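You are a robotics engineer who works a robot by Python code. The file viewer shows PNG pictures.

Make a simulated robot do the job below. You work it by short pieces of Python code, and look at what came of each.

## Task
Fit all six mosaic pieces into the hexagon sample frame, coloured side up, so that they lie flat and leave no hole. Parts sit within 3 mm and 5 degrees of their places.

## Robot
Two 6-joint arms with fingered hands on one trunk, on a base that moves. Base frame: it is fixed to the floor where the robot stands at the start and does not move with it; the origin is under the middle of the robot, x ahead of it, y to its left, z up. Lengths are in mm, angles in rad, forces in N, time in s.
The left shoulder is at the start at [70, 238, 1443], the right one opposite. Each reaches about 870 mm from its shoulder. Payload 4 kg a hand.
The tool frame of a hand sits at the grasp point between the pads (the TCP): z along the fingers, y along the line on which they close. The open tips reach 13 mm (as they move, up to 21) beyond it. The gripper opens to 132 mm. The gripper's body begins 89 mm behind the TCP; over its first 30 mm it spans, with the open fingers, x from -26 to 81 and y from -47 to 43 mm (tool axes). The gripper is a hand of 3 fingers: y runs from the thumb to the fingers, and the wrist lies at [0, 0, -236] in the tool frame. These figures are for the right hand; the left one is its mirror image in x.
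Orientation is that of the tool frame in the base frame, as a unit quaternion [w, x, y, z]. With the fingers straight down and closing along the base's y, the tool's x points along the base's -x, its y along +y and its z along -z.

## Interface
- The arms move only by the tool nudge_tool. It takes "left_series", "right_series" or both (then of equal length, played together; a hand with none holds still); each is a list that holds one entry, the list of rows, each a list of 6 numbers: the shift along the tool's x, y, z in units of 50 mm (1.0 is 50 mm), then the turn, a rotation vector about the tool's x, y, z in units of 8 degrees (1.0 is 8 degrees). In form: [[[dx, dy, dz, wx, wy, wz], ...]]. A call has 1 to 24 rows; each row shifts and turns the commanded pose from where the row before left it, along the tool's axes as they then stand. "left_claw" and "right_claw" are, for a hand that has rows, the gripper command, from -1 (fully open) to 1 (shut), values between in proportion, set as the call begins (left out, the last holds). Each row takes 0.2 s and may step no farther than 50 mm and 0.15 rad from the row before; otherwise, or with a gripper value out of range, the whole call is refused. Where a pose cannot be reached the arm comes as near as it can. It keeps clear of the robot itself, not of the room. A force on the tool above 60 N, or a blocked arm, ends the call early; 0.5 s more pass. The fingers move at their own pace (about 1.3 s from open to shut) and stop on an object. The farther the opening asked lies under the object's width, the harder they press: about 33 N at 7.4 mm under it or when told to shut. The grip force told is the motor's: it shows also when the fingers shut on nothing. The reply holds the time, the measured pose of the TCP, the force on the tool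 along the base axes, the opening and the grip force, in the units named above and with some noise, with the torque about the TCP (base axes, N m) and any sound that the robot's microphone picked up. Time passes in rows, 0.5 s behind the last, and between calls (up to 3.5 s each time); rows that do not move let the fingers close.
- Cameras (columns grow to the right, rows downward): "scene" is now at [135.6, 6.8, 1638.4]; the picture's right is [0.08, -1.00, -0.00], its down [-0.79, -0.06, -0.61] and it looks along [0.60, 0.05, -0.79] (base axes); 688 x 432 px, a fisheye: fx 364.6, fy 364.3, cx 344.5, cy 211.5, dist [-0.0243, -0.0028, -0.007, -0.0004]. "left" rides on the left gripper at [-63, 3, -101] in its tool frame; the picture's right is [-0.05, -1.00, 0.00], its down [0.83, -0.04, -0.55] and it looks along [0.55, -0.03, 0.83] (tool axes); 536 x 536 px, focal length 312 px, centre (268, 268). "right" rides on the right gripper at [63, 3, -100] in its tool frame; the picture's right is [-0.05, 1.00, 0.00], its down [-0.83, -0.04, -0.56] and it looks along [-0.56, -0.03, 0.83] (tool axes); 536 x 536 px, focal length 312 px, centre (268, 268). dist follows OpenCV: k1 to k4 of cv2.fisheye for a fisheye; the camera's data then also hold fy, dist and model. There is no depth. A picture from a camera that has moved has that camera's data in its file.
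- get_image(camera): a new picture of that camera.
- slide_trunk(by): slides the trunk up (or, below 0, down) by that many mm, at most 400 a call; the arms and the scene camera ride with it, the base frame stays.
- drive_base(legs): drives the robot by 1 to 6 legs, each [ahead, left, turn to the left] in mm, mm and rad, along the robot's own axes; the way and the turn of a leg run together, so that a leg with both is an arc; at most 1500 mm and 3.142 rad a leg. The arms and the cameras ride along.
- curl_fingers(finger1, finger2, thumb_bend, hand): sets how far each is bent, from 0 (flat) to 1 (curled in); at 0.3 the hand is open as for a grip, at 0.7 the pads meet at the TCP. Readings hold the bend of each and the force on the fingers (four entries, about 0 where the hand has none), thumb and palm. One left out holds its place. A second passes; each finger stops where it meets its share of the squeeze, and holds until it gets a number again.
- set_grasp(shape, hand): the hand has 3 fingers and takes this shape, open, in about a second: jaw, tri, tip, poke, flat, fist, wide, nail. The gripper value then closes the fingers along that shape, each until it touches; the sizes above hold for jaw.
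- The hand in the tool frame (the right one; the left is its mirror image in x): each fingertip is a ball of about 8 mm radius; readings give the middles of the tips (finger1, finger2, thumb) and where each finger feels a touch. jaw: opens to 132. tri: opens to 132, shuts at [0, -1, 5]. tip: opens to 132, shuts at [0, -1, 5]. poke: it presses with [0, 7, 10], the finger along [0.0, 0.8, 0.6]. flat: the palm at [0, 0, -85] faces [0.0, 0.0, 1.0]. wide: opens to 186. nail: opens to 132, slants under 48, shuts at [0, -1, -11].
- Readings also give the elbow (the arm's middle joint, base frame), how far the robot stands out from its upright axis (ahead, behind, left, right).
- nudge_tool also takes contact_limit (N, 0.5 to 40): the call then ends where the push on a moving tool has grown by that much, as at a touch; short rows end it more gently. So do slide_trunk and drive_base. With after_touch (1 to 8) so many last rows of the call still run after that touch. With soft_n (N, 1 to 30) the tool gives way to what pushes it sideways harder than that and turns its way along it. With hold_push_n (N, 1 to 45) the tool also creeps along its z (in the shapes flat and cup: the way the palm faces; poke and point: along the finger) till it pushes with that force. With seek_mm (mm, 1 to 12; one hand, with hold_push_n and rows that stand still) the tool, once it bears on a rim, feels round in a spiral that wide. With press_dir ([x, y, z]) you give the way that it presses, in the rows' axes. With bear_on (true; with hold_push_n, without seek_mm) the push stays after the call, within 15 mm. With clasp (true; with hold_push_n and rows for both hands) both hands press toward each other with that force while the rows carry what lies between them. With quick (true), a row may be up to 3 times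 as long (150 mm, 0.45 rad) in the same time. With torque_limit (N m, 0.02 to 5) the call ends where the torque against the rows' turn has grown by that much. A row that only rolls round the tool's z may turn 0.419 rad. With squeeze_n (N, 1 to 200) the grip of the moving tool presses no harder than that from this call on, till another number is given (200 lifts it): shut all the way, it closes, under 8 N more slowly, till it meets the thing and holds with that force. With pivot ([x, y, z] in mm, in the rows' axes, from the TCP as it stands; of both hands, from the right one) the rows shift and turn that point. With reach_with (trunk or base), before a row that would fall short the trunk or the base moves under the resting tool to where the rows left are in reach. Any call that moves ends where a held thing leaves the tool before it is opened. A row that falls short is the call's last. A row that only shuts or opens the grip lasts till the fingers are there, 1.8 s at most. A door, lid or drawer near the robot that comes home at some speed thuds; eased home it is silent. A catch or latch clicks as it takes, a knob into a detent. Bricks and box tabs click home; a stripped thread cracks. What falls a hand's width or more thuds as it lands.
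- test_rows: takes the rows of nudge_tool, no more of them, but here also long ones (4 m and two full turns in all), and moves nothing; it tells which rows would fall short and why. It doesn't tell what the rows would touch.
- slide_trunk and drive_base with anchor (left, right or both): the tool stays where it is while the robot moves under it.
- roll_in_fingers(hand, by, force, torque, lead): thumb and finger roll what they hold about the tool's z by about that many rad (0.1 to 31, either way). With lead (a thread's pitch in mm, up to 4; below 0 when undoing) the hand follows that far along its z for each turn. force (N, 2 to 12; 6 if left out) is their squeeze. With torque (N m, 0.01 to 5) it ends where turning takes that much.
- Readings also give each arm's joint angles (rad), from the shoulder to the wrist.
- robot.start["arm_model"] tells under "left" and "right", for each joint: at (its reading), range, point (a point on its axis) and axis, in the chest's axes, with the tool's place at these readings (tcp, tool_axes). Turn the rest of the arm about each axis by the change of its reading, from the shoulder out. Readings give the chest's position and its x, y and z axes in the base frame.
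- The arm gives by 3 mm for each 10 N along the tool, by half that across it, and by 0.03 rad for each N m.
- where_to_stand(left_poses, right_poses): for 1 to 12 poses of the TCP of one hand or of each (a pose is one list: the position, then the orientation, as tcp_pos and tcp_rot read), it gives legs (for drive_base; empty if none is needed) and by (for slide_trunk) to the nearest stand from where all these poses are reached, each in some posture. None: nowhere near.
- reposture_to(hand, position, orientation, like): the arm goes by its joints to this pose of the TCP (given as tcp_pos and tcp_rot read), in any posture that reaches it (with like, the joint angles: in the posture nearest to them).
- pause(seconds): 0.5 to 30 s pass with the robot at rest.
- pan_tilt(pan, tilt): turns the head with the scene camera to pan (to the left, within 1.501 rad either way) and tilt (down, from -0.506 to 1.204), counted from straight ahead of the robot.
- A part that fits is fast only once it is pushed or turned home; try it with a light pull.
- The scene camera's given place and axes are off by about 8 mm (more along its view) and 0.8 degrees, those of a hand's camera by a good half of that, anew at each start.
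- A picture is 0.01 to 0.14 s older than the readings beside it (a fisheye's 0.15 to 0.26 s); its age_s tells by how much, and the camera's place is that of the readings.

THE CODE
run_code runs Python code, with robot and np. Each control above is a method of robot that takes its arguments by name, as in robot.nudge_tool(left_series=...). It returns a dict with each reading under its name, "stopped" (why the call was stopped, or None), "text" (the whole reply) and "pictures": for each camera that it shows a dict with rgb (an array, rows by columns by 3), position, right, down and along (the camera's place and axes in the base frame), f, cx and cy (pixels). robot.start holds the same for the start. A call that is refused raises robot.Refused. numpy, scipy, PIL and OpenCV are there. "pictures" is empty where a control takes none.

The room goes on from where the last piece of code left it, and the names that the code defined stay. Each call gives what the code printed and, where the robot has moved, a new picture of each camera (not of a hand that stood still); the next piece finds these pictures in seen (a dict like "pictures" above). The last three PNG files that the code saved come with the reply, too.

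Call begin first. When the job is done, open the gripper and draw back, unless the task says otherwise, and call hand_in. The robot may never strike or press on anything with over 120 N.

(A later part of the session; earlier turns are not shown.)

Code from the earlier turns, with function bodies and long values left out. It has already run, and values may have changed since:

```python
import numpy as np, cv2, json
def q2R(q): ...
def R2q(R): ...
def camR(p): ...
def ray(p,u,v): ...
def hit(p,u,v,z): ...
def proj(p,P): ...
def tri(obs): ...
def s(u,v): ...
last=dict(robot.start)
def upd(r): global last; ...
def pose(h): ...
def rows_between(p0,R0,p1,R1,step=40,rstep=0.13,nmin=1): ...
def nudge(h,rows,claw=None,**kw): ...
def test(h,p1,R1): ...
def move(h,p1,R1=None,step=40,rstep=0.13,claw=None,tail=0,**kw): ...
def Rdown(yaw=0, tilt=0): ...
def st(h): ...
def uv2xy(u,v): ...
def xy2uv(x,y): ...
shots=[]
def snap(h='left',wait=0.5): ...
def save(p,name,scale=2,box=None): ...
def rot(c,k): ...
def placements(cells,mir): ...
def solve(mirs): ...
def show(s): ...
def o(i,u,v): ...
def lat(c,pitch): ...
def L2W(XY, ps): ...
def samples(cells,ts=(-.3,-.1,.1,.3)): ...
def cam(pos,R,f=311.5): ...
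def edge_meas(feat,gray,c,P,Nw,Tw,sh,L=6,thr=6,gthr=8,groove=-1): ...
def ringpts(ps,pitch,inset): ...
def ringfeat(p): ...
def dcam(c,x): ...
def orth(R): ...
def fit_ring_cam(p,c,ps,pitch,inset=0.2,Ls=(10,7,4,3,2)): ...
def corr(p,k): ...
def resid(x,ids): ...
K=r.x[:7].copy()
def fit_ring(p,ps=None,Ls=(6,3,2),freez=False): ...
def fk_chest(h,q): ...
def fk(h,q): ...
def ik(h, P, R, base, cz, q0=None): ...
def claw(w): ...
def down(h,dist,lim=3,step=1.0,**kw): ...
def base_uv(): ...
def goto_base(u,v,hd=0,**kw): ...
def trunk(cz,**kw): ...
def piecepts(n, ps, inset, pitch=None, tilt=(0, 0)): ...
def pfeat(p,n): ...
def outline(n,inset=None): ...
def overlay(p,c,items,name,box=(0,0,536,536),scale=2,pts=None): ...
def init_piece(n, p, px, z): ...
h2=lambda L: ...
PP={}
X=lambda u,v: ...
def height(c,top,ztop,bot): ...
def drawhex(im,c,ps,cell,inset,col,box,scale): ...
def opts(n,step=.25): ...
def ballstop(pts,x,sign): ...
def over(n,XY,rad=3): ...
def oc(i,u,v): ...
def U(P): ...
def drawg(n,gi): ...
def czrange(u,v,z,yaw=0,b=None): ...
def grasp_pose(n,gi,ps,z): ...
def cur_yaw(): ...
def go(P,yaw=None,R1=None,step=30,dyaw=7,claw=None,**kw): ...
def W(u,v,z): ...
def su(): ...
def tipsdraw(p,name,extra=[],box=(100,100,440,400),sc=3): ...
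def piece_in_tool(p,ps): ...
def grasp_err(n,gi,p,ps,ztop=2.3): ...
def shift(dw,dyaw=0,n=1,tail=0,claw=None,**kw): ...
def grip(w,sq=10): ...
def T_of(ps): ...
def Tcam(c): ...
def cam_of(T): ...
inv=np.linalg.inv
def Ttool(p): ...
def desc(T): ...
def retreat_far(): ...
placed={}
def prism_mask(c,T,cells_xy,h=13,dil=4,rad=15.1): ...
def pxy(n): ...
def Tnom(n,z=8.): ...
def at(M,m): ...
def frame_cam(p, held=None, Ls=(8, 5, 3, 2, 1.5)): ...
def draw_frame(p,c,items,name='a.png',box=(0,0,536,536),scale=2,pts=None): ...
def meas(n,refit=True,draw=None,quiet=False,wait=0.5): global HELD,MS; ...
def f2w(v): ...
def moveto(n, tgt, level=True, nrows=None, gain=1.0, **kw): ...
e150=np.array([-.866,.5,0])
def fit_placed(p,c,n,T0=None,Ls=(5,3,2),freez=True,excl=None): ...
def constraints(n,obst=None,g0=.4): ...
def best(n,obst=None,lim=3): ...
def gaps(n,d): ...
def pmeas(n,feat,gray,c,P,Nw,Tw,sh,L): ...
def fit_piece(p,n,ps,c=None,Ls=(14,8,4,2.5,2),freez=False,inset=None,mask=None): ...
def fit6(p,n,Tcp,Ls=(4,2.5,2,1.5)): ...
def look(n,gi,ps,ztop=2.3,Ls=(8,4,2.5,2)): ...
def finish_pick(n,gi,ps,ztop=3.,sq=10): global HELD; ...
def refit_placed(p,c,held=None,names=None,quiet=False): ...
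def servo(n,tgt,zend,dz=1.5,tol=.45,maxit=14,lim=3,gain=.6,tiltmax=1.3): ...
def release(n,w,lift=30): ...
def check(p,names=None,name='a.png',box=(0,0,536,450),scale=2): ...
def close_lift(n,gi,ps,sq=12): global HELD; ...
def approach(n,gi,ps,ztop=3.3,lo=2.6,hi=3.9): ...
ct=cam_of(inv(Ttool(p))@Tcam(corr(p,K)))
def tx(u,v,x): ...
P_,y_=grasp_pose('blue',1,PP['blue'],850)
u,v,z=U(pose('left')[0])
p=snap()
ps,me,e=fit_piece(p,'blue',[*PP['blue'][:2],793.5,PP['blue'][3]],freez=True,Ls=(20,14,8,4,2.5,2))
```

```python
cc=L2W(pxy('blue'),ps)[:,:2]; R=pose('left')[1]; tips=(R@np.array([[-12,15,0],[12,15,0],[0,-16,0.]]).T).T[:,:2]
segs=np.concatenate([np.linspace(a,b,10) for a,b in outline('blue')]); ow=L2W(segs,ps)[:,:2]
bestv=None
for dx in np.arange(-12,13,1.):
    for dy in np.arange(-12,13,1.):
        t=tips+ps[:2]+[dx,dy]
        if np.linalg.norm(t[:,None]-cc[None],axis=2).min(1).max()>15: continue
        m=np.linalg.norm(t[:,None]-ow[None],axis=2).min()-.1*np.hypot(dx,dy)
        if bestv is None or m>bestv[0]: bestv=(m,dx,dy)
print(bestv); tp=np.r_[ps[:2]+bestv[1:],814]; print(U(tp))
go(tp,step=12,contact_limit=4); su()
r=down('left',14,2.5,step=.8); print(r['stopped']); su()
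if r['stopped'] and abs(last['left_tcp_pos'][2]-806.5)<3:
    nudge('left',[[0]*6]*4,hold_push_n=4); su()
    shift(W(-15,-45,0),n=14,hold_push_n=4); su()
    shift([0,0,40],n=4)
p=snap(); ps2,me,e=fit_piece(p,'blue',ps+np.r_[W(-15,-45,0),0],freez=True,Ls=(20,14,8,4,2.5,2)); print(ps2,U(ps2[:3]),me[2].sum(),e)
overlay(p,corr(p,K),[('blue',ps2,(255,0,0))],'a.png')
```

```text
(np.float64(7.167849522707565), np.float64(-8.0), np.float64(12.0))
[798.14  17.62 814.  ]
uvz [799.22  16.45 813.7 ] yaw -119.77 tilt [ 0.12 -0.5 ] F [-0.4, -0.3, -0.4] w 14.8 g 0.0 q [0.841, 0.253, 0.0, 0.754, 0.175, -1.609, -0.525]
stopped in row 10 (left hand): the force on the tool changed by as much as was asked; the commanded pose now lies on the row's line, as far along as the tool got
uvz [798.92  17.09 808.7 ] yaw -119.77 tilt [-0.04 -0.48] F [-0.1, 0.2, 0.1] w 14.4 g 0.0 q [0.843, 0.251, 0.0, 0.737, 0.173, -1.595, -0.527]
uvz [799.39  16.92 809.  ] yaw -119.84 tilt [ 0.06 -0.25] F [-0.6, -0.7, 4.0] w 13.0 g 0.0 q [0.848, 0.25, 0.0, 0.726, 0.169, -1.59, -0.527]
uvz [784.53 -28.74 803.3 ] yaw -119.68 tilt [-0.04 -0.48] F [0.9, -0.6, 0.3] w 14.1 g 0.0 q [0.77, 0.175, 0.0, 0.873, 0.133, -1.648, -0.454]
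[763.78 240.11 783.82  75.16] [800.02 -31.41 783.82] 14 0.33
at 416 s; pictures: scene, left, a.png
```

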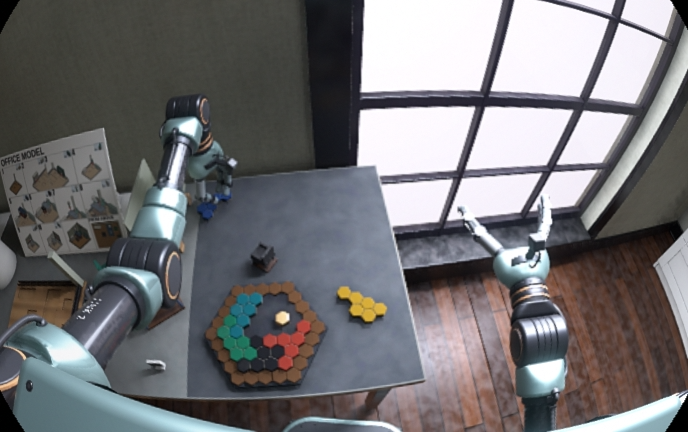

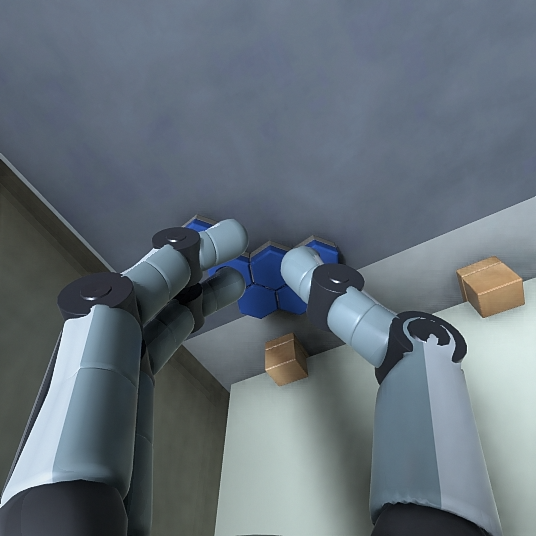

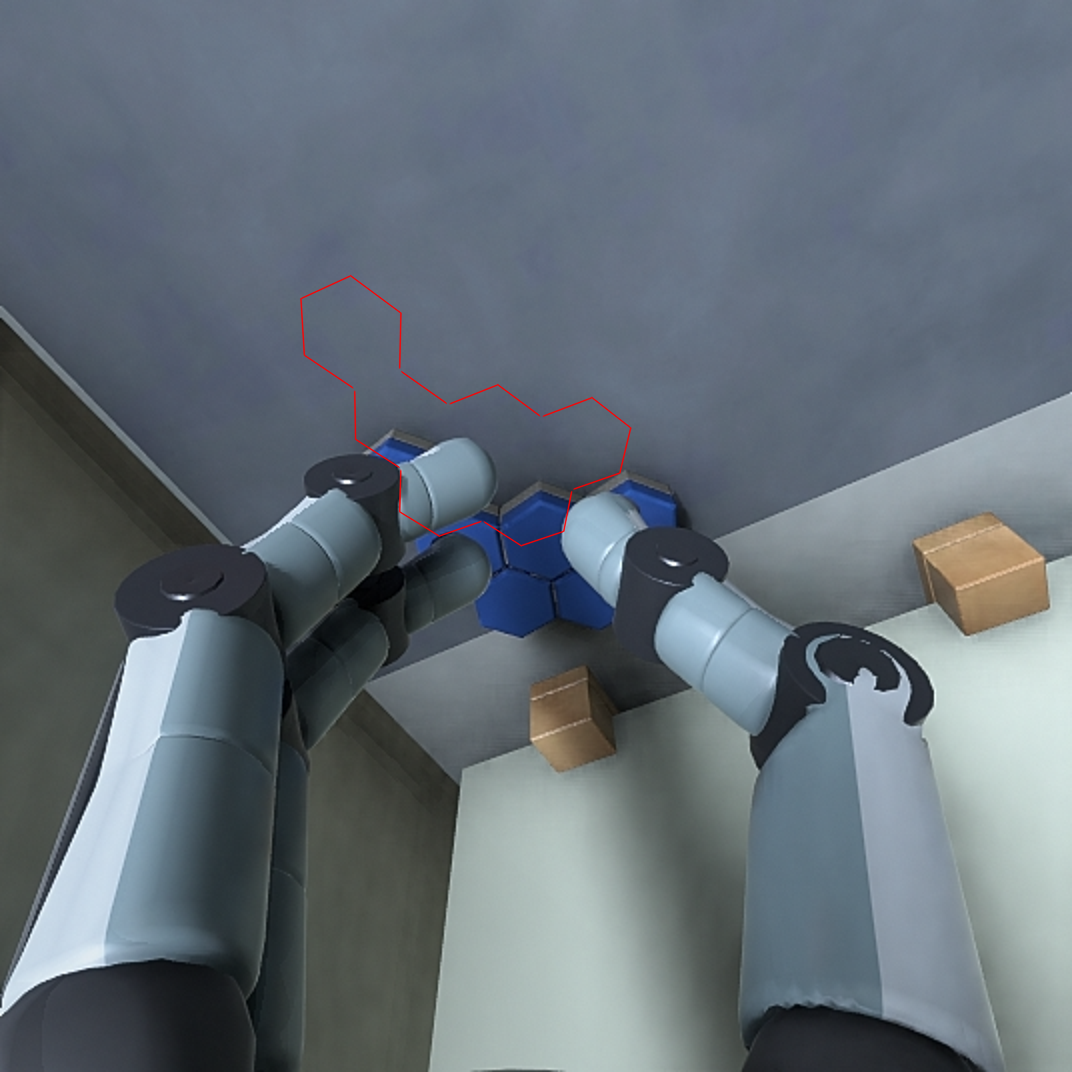

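```python
P_,y_=grasp_pose('blue',9,ps,850); print(U(P_),y_,czrange(*U(P_),y_),czrange(*U(P_)[:2],796,y_))
go(P_,y_,claw=claw(100)); su()
p,ps,P_,y_=look('blue',9,ps,1.5,Ls=(14,8,4,2.5,2))
go(P_+[0,0,17],y_,step=10,contact_limit=4); p,ps,P_,y_=look('blue',9,ps,1.5)
tipsdraw(p,'a.png',[('blue',ps,(255,0,0))],box=(50,100,500,420),sc=2.4)
```

```text
[801.86  -6.58 850.  ] -139.10595551778533 (1160, 1340) (1120, 1280)
uvz [802.08  -5.82 850.1 ] yaw -139.29 tilt [-0.13  0.45] F [0.0, 0.0, 0.6] w 97.7 g 0.1 q [0.853, 0.213, 0.0, 0.86, 0.134, -1.723, -0.824]
piece [751.42 273.13 793.58  91.05] 65 0.07 err world [ -2.38  -1.22 -55.12] dyaw 0.53 top in tool [ 3.87 -8.57 56.69]
piece [752.51 275.76 793.29  91.18] 60 0.08 err world [  0.33   5.61 -16.31] dyaw 0.16 top in tool [11.53 -9.86 17.79]
at 421 s; pictures: scene, left, a.png
```

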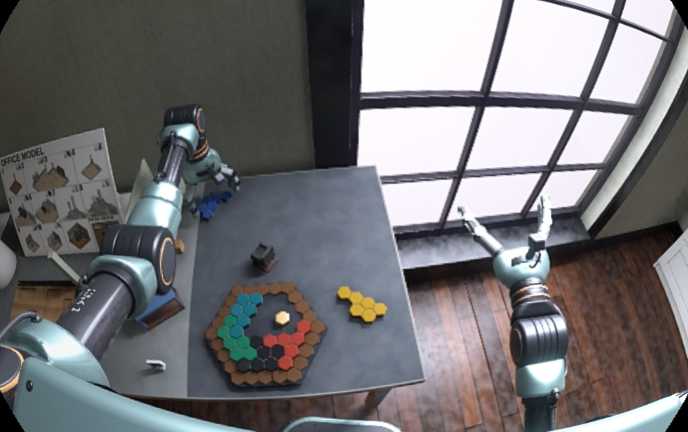

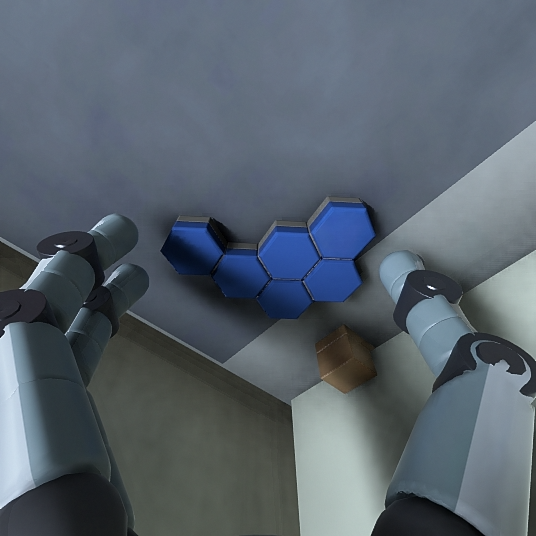

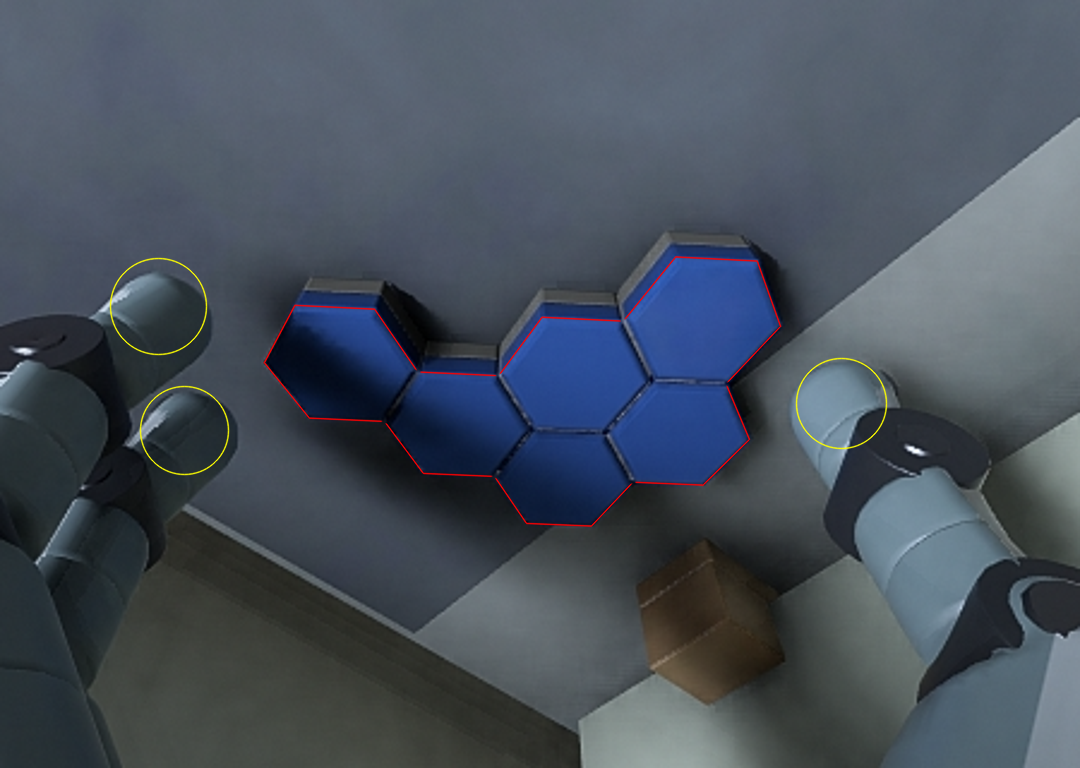

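```python
shift((P_-p['tcp'])*[.6,.6,1]+[0,0,7],n=3,contact_limit=4); p,ps,P_,y_=look('blue',9,ps,1.5)
shift((P_-p['tcp'])*[.5,.5,.9],n=3,contact_limit=4); p,ps,P_,y_=look('blue',9,ps,1.5)
e=P_-p['tcp']
if np.linalg.norm(e[:2])<3.5 and abs(e[2])<2:
    close_lift('blue',9,ps,sq=10)
    shift(W(-25,-50,-15),n=5); su()
    r=down('left',18,2.5,step=.8); print(r['stopped']); su()
    nudge('left',[[0]*6]*2,claw=claw(98)); shift([0,0,45],n=4)
    p=snap(); ps,me,e=fit_piece(p,'blue',ps+np.r_[W(-25,-50,0),0],freez=True,Ls=(14,8,4,2.5,2)); print(ps,U(ps[:3]),me[2].sum(),e)
    overlay(p,corr(p,K),[('blue',ps,(255,0,0))],'a.png')
```

```text
piece [753.54 273.58 793.62  91.3 ] 61 0.15 err world [ 1.98 -2.46 -6.48] dyaw 0.28 top in tool [ 5.26 -4.5   7.97]
piece [752.37 273.56 793.88  91.25] 61 0.1 err world [-1.1  -0.48 -1.62] dyaw 0.23 top in tool [ 5.51 -8.14  3.1 ]
w 80.1 g 9.9 [4.1, 4.5, 0.0, 0.0, 8.6, 0.1] [[-12.2, 48.0, 5.7], [12.6, 48.4, 5.6], [0.5, -47.8, 4.0]] None
piece [751.47 273.8  793.94  91.61] 49 0.11 err world [-1.84 -0.32 -0.26] dyaw 0.59 top in tool [ 5.25 -8.9   3.24]
lifted, change [-0.04  0.7  -0.97 -0.55 -0.04  0.78] 48 0.1
uvz [801.28  -5.11 821.3 ] yaw -138.68 tilt [ 0.16 -0.04] F [0.3, 0.0, -0.9] w 79.9 g 10.1 q [0.843, 0.215, 0.0, 0.791, 0.145, -1.637, -0.822]
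uvz [775.16 -57.89 807.1 ] yaw -138.68 tilt [ 0.16 -0.04] F [-0.8, 0.9, -1.0] w 79.9 g 10.0 q [0.728, 0.124, 0.0, 0.965, 0.094, -1.689, -0.742]
stopped in row 14 (left hand): the force on the tool changed by as much as was asked; the commanded pose now lies on the row's line, as far along as the tool got
uvz [776.02 -54.59 797.9 ] yaw -138.68 tilt [0.1  0.06] F [1.5, -0.6, 1.3] w 79.8 g 10.2 q [0.731, 0.124, 0.0, 0.93, 0.093, -1.66, -0.747]
[745.52 218.43 792.51  91.34] [775.51 -45.67 792.51] 65 0.08
at 439 s; pictures: scene, left, a.png
```

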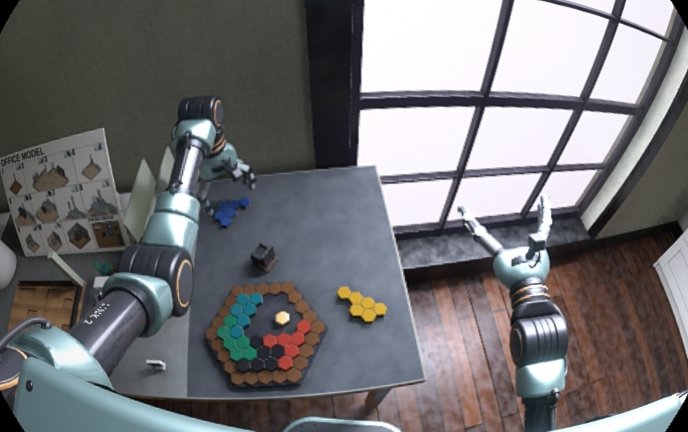

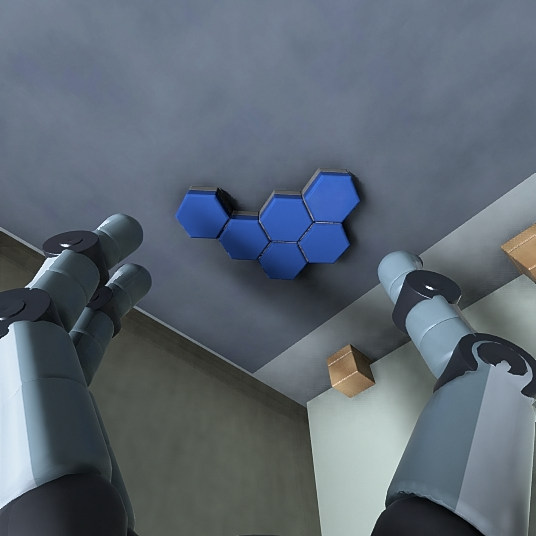

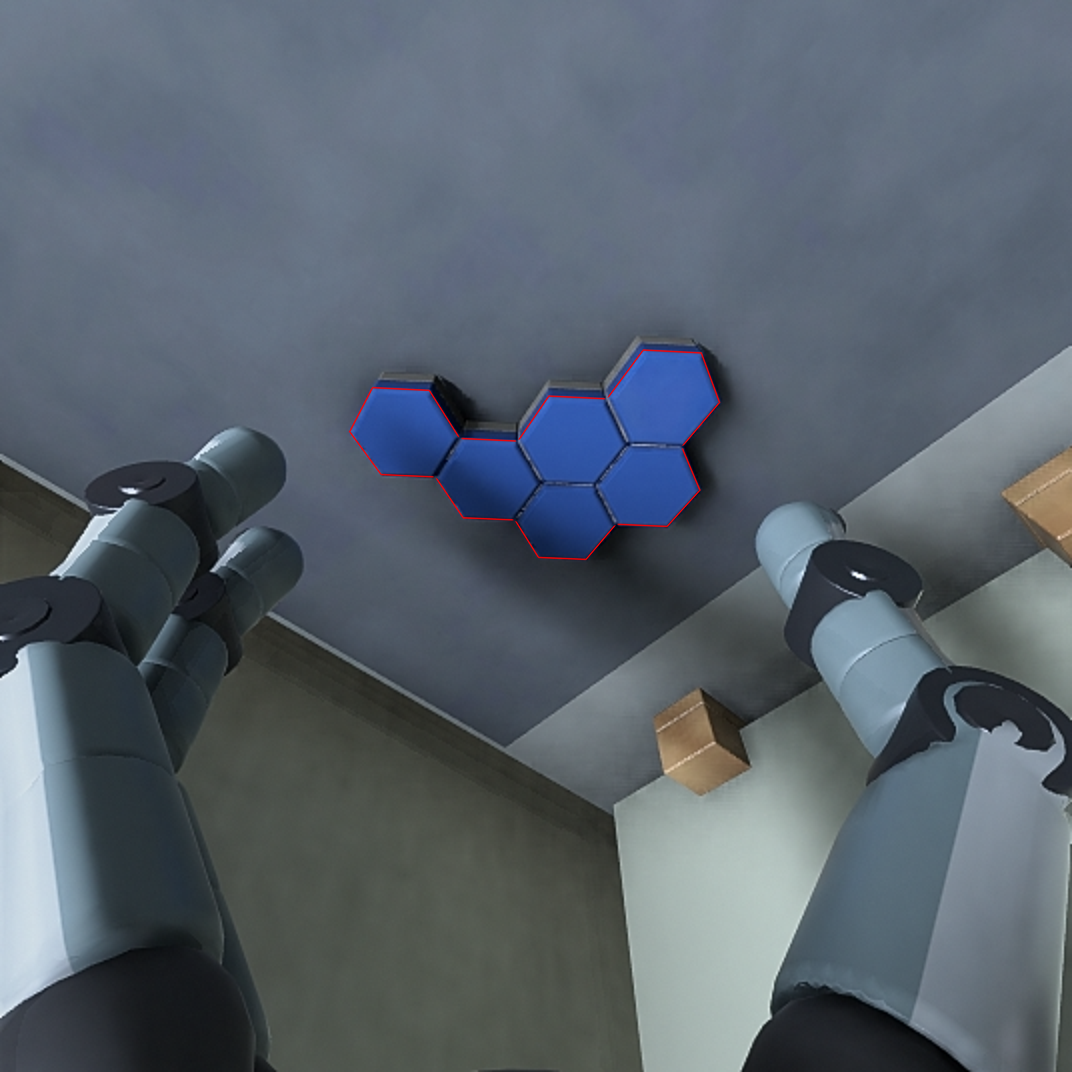

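```python
P_,y_=grasp_pose('blue',1,ps,845); print(U(P_),y_,czrange(*U(P_),y_),czrange(*U(P_)[:2],796,y_))
nudge('left',[[0]*6],claw=claw(56)); go(P_,y_); su()
ps,ok=approach('blue',1,ps,ztop=3.1,lo=2.4,hi=3.7)
if ok: close_lift('blue',1,ps,sq=15)
```

```text
[759.48 -32.06 845.  ] -18.36302722738924 (1220, 1400) (1160, 1360)
uvz [759.58 -31.39 844.1 ] yaw -18.21 tilt [-0.11 -0.12] F [-0.2, -0.2, 0.1] w 55.5 g 0.1 q [0.679, 0.183, 0.0, 1.159, 0.148, -1.843, 1.354]
piece [744.99 219.25 792.92  91.5 ] 55 0.06 err world [ -0.49  -0.2  -48.08] dyaw 0.24 top in tool [-19.14  -7.47  51.15]
piece [744.84 219.08 794.52  91.38] 54 0.09 err world [  0.27   0.07 -15.58] dyaw 0.24 top in tool [-19.83  -7.22  18.64]
piece [744.56 219.59 792.71  91.54] 53 0.09 err world [ 0.67  1.32 -8.39] dyaw 0.16 top in tool [-20.24  -6.03  11.43]
piece [744.68 218.38 794.13  91.46] 49 0.12 err world [-0.7  -0.75 -3.37] dyaw 0.08 top in tool [-18.81  -8.08   6.42]
piece [743.82 218.29 793.96  91.49] 48 0.13 err world [-0.87 -1.25 -0.54] dyaw 0.11 top in tool [-18.63  -8.56   3.59]
w 35.6 g 15.0 [6.8, 6.9, 0.1, 0.0, 13.4, 0.1] [[-11.8, 25.9, 4.8], [11.8, 25.4, 4.7], [0.1, -26.2, 4.3]] None
piece [743.72 218.96 794.1   91.28] 49 0.2 err world [-0.94 -0.71 -0.4 ] dyaw -0.1 top in tool [-18.53  -8.09   3.34]
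lifted, change [ 0.1   0.07 -0.38 -0.19  1.44  0.58] 51 0.11
uvz [759.09 -30.68 822.  ] yaw -18.33 tilt [-0.23  0.11] F [0.3, -0.4, -1.5] w 35.6 g 14.6 q [0.667, 0.178, 0.0, 1.107, 0.143, -1.78, 1.346]
at 456 s; pictures: scene, left, a.png
```

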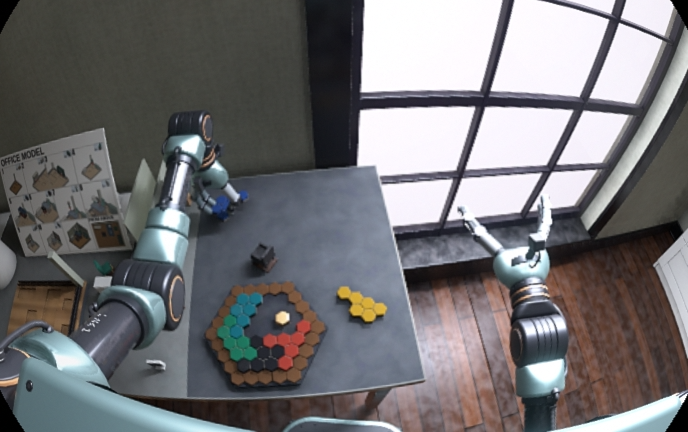

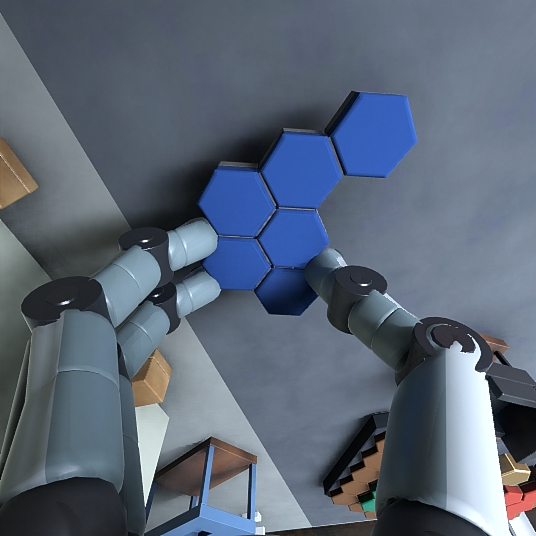

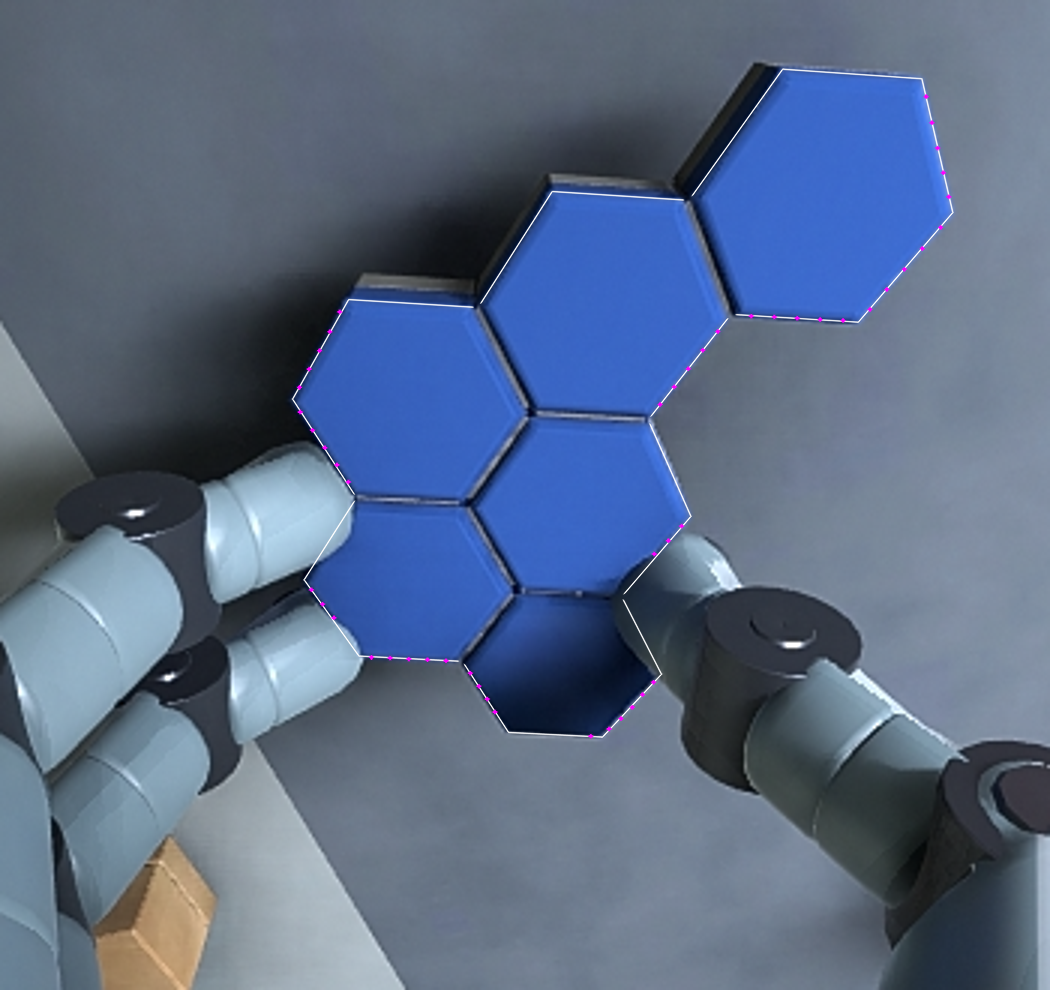

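```python
u,v,z=U(pose('left')[0]); go(W(u-10,v-5,865)); trunk(1330,anchor='left'); go(W(715,-45,895)); trunk(1410,anchor='left')
go(W(560,-70,895),-98)
goto_base(90,-405,0); su()
go(W(515,-155,875),-88.4); su()
d=meas('blue'); print(best('blue'),best('blue',['teal','red','PEG'],2))
moveto('blue',(1.8,1.0,30,0)); d=meas('blue')
moveto('blue',(1.8,1.0,20,0),gain=.9,level=False); d=meas('blue',draw='a.png'); refit_placed(MS['p'],MS['c'],'blue',['teal','red'])
```

```text
chest [187.6, -192.6, 1327.7] None
chest [186.9, -192.5, 1411.6] None
base [  88.28 -406.98   -0.33] None
uvz [ 501.04 -156.88  898.5 ] yaw -87.84 tilt [0.16 0.03] F [-0.6, 0.4, -1.2] w 34.6 g 15.2 q [-0.007, 0.049, 0.0, 1.81, 0.051, -1.799, 0.051]
uvz [ 515.71 -155.66  873.6 ] yaw -88.35 tilt [0. 0.] F [0.0, -0.6, -1.5] w 34.5 g 14.8 q [0.03, 0.049, 0.0, 1.695, 0.049, -1.723, 0.037]
blue XYZ,yaw,tilt [  9.51 -10.47  63.6   -0.35   1.62   0.01] ring 218 0.09 pc 56 0.16 F [0.0, 0.6, -0.9] tcp [538.5  27.5 873.6]
[ 0.02 -0.24 -0.    0.38] [1.14 1.14 1.5  0.83]
blue XYZ,yaw,tilt [ 2.18  0.69 29.99  0.09 -0.09 -0.62] ring 158 0.1 pc 56 0.1 F [-0.6, -0.1, -0.4] tcp [546.   38.8 840.3]
blue XYZ,yaw,tilt [ 2.16  0.52 21.81  0.15 -0.09 -0.49] ring 145 0.14 pc 56 0.11 F [-0.2, -0.4, -0.9] tcp [545.5  38.9 831.6]
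  placed teal [ 0.57 -0.17  0.   -0.  ] 47 0.13
  placed red [0.27 0.16 0.   0.21] 44 0.14
at 470 s; pictures: scene, right, left, a.png
```

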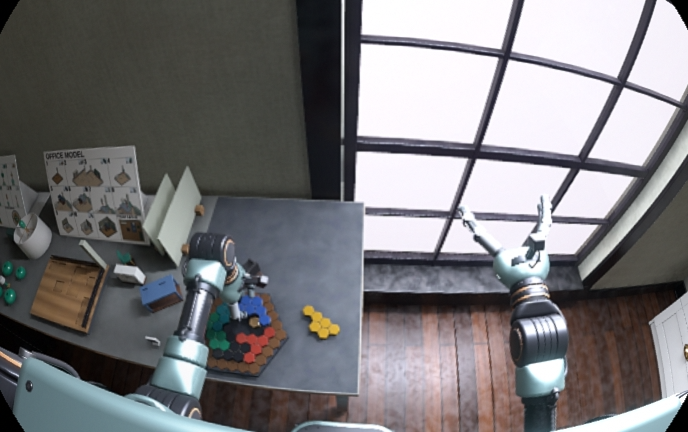

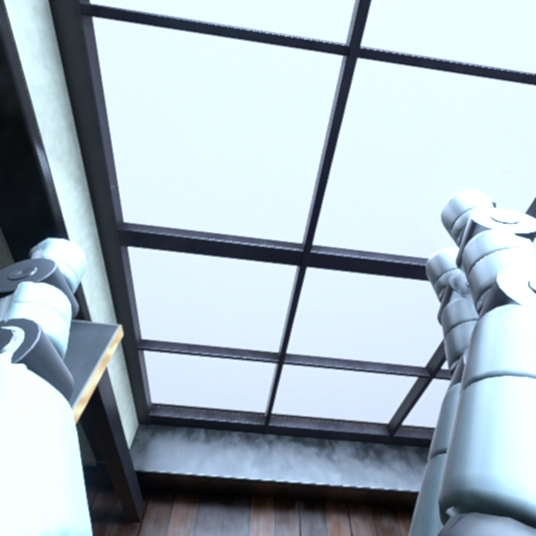

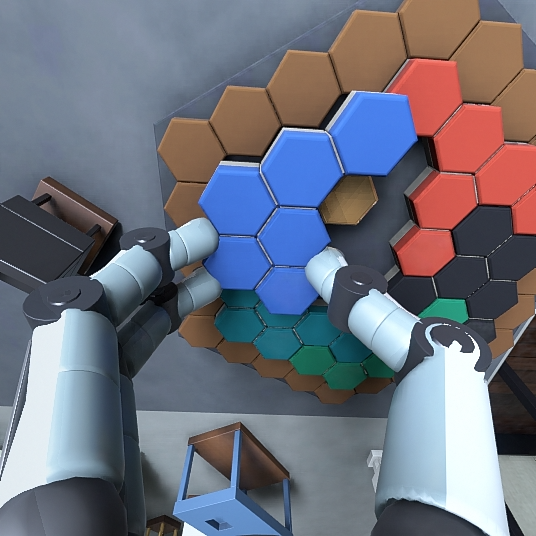

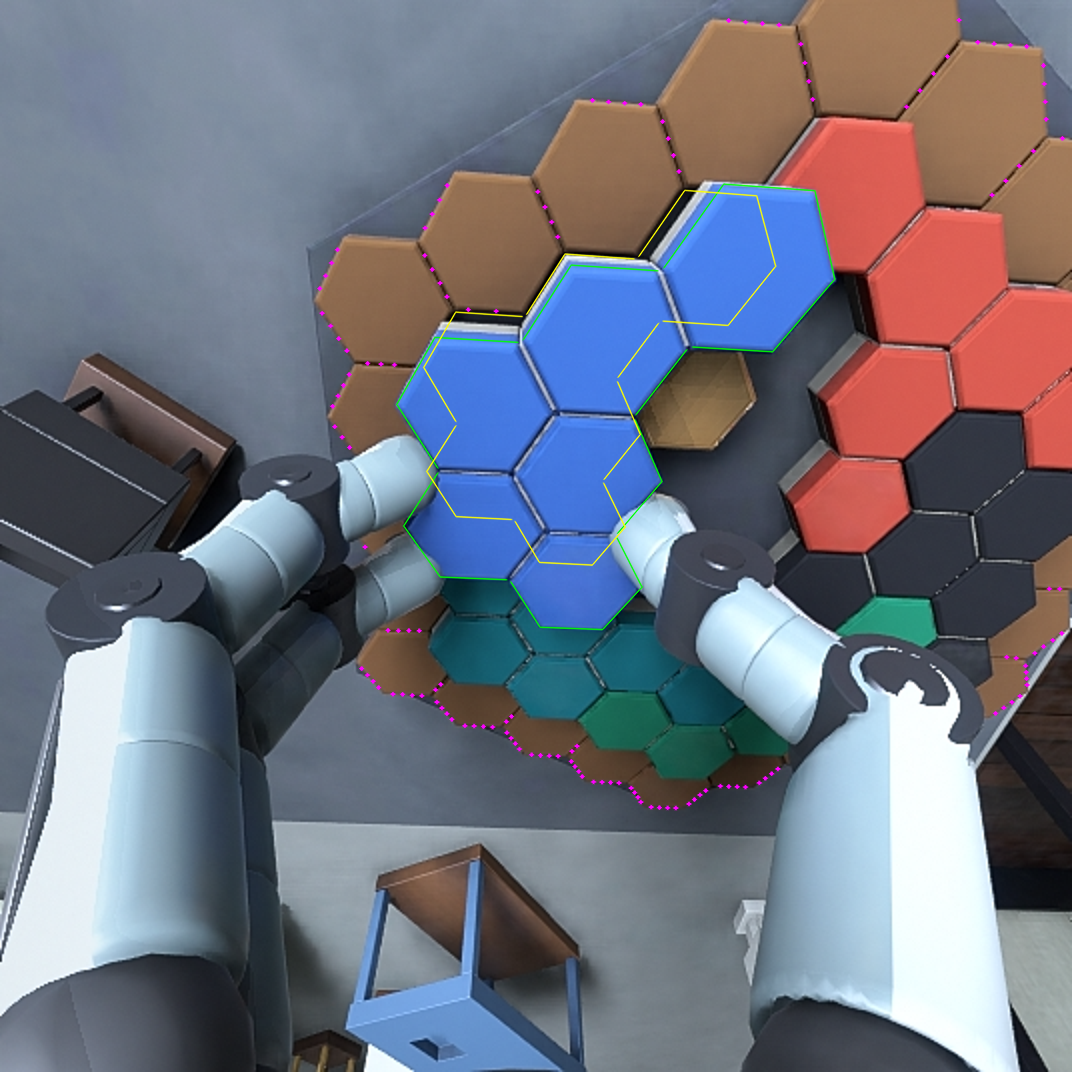

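```python
s1=servo('blue',(1.8,.9,0.15),14.8,dz=2,gain=.45); print(s1)
if s1=='ok': s1=servo('blue',(1.8,.9,0.15),10,dz=1.5,tiltmax=2,tol=.7,gain=.4); print(s1)
d=meas('blue',draw='a.png')
```

```text
[ 2.23  1.23 19.52  0.21 -0.14 -0.33] {'PEG': 0.7, 'rim': -1.96, 'red': 0.65, 'teal': 0.5} F [0.1, 1.0, -0.4] [7.0, 6.9] 13.6 
    [ 1.38  0.93 17.11  0.21 -0.15 -0.28] {'PEG': 0.86, 'rim': -1.28, 'red': 0.81, 'teal': 0.34} F [0.1, -1.0, -1.2] [7.0, 6.9] 13.6 
    [ 1.39 -0.28 15.27  0.22 -0.16 -0.28] {'PEG': -0.19, 'rim': -1.12, 'red': -0.24, 'teal': 1.39} F [0.0, -0.5, -1.0] [7.0, 7.0] 13.6 
    [ 1.34  1.   15.53  0.35 -0.49  0.62] {'PEG': 0.91, 'rim': -1.44, 'red': 0.92, 'teal': 0.31} F [0.3, 0.0, -1.2] [7.8, 7.3] 14.8 
    [ 1.47  0.87 14.44  0.31 -0.46  0.73] {'PEG': 0.74, 'rim': -1.36, 'red': 0.73, 'teal': 0.47} F [0.0, 0.1, -1.6] [7.7, 7.3] 14.7 
ok
    [ 1.48  1.76 12.7   0.35 -0.46  0.87] {'PEG': 1.49, 'rim': -2.16, 'red': 1.5, 'teal': -0.28} F [-0.5, -0.7, -1.9] [7.7, 7.2] 14.8 
    [ 2.4   0.88 11.02  0.37 -0.27  1.34] {'PEG': 0.26, 'rim': -2.22, 'red': 0.28, 'teal': 0.96} F [0.4, 1.0, -1.3] [8.0, 7.5] 14.5 
    [ 2.42  0.87 10.04  0.34 -0.42  1.25] {'PEG': 0.26, 'rim': -2.22, 'red': 0.26, 'teal': 0.96} F [1.4, 1.2, -0.7] [8.1, 7.4] 14.6 
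ok
blue XYZ,yaw,tilt [ 2.43  0.86 10.05  0.32 -0.42  1.14] ring 125 0.11 pc 56 0.12 F [0.8, 0.6, -0.3] tcp [546.5  40.  820.5]
at 480 s; pictures: scene, left, a.png
```

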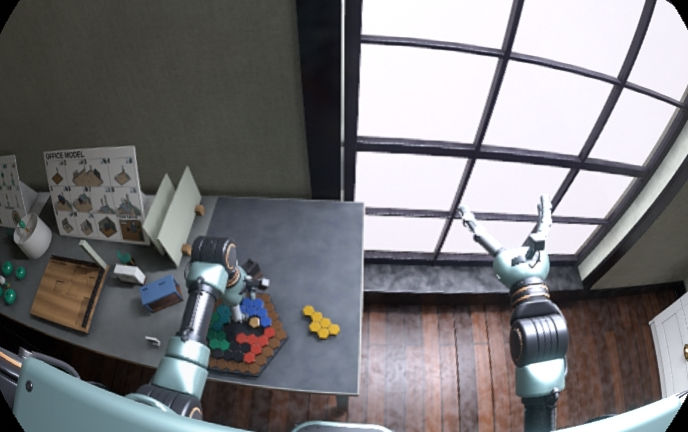

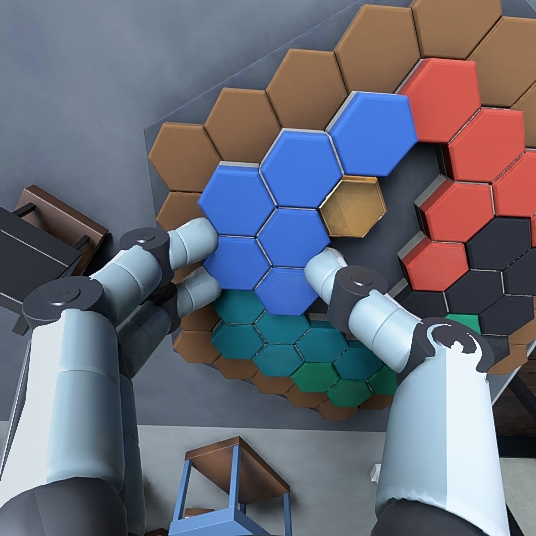

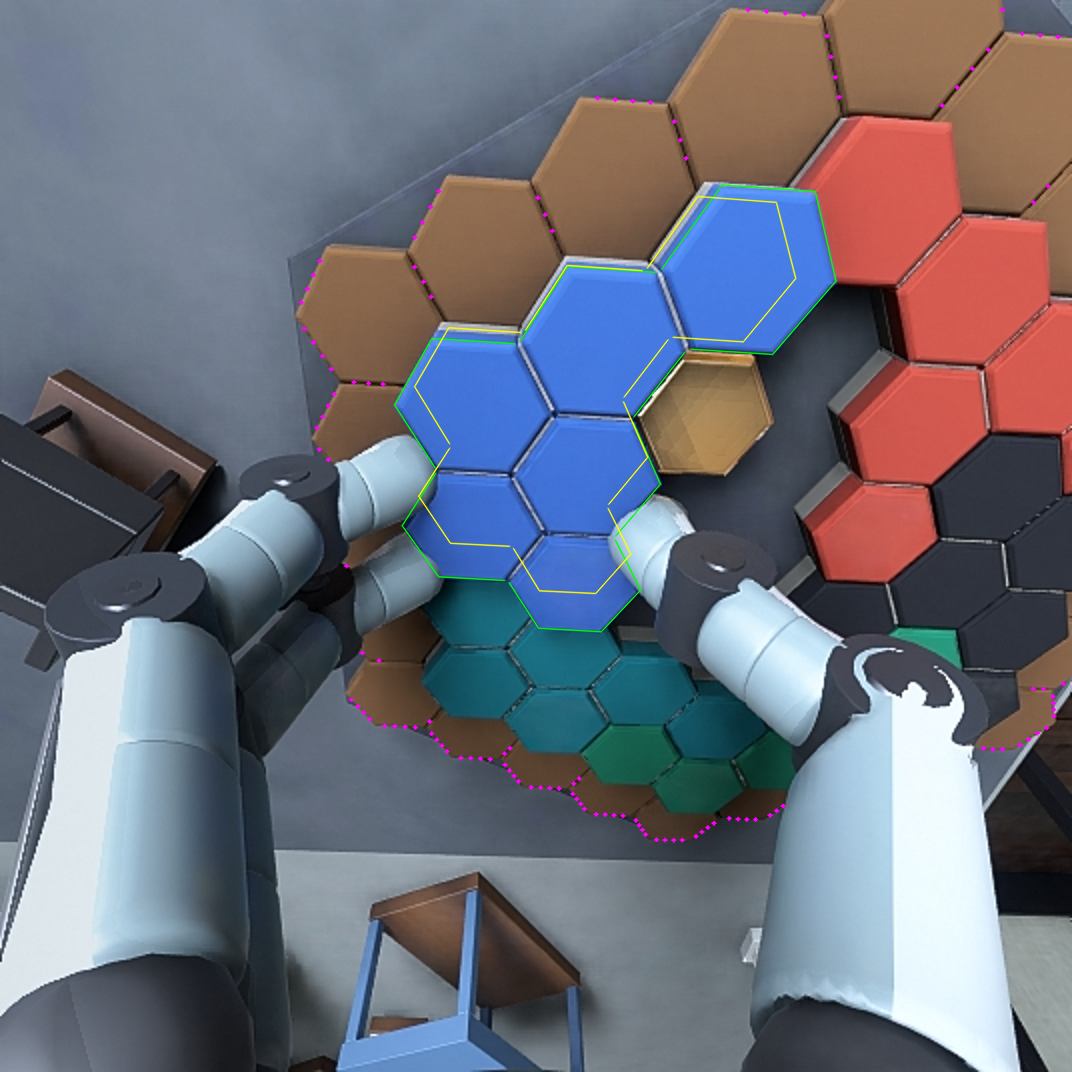

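```python
s1=servo('blue',(-0.3,-0.15,0.0),6.8,dz=1.0,tiltmax=2.8,lim=4,maxit=8,gain=.5); print(s1)
refit_placed(MS['p'],MS['c'],'blue',['teal','red'])
if s1=='ok': s1=servo('blue',(-0.3,-0.15,0.),3.2,dz=1.2,tiltmax=2.8,maxit=5,tol=.6,gain=.4); print(s1)
```

```text
[ 1.11  0.4   8.76 -0.13 -0.39  1.3 ] {'PEG': 0.59, 'rim': -0.76, 'red': 0.36, 'teal': 0.49} F [0.4, 0.3, -1.1] [7.9, 7.3] 14.9 
    [-0.65  0.18  8.55 -0.04 -0.65  1.18] {'PEG': 0.13, 'rim': -0.09, 'red': 1.08, 'teal': -0.42} F [0.3, -0.5, -0.6] [8.0, 7.2] 14.9 
    [ 0.43 -0.23  6.99 -0.1  -0.5   0.61] {'PEG': 0.39, 'rim': -0.07, 'red': 0.16, 'teal': 0.64} F [0.8, -0.9, -0.6] [7.3, 6.7] 13.8 
    [-0.52 -0.29  6.85 -0.06 -0.55  0.58] {'PEG': 0.24, 'rim': 0.37, 'red': 0.6, 'teal': -0.3} F [-0.5, 0.0, -0.1] [7.4, 6.9] 13.9 
ok
  placed teal [ 0.24 -0.16  0.    0.07] 50 0.16
  placed red [0.28 0.1  0.   0.02] 43 0.15
    [-0.42 -0.35  5.16  0.   -0.66  0.64] {'PEG': 0.29, 'rim': 0.49, 'red': 0.75, 'teal': 0.14} F [0.1, 0.1, -1.0] [7.5, 7.0] 13.9 
    [-0.33 -0.35  4.19  0.02 -0.58  0.72] {'PEG': 0.34, 'rim': 0.53, 'red': 0.71, 'teal': 0.23} F [0.5, 0.4, -0.3] [7.4, 7.6] 13.9 
    [-0.31  0.1   3.49  0.04 -0.09  0.47] {'PEG': 0.5, 'rim': 0.15, 'red': 1.09, 'teal': 0.25} F [-0.6, 0.0, 2.2] [7.0, 10.3] 14.9 
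ok
at 489 s; pictures: scene, left
```

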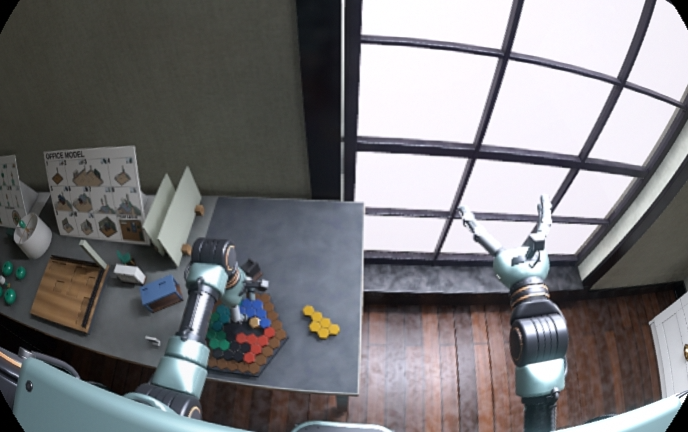

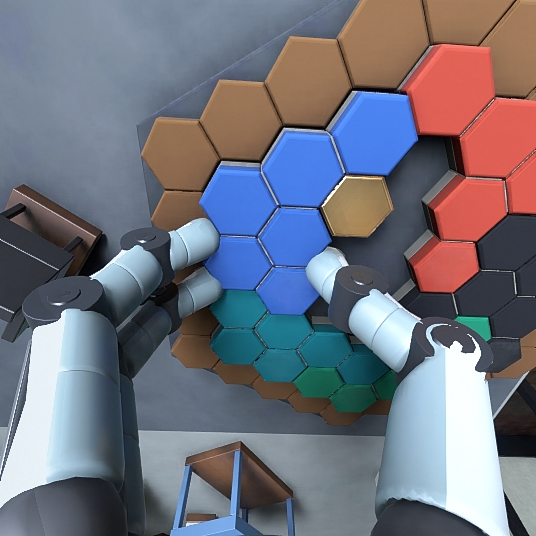

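```python
release('blue',46)
u,v,z=U(pose('left')[0]); go(W(u-20,v,880)); go(W(470,-140,880),-88.4,claw=claw(100))
p=snap(); check(p,name='b.png'); print('yellow best',best('yellow'))
```

```text
None []
ring 155 0.12
blue [ 0.19 -0.63 -0.33] 65 0.17 | 6dof [ 0.14 -0.43  0.33 -0.   -0.65  0.81] 0.08
ring 203 0.08
red [ 0.32  0.11 -0.03] 90 0.1 | 6dof [ 0.31  0.05 -0.27 -0.08  0.32 -0.14] 0.07
black [ 0.05 -0.34  0.35] 100 0.21 | 6dof [ 0.21 -0.27  0.33  0.3   0.23 -0.46] 0.18
green [ 0.62 -0.25 -0.07] 60 0.07 | 6dof [ 0.17 -0.4  -0.55 -0.29  0.11 -0.29] 0.04
teal [ 0.41 -0.12  0.29] 58 0.18 | 6dof [ 0.22  0.   -0.74  0.33  1.48 -0.32] 0.1
blue [ 0.15 -0.62 -0.24] 70 0.12 | 6dof [ 0.11 -0.61 -0.13 -0.24 -0.31 -0.4 ] 0.09
yellow best [ 0.2  -0.32 -0.03  0.34]
at 495 s; pictures: scene, left, a.png, b.png
```

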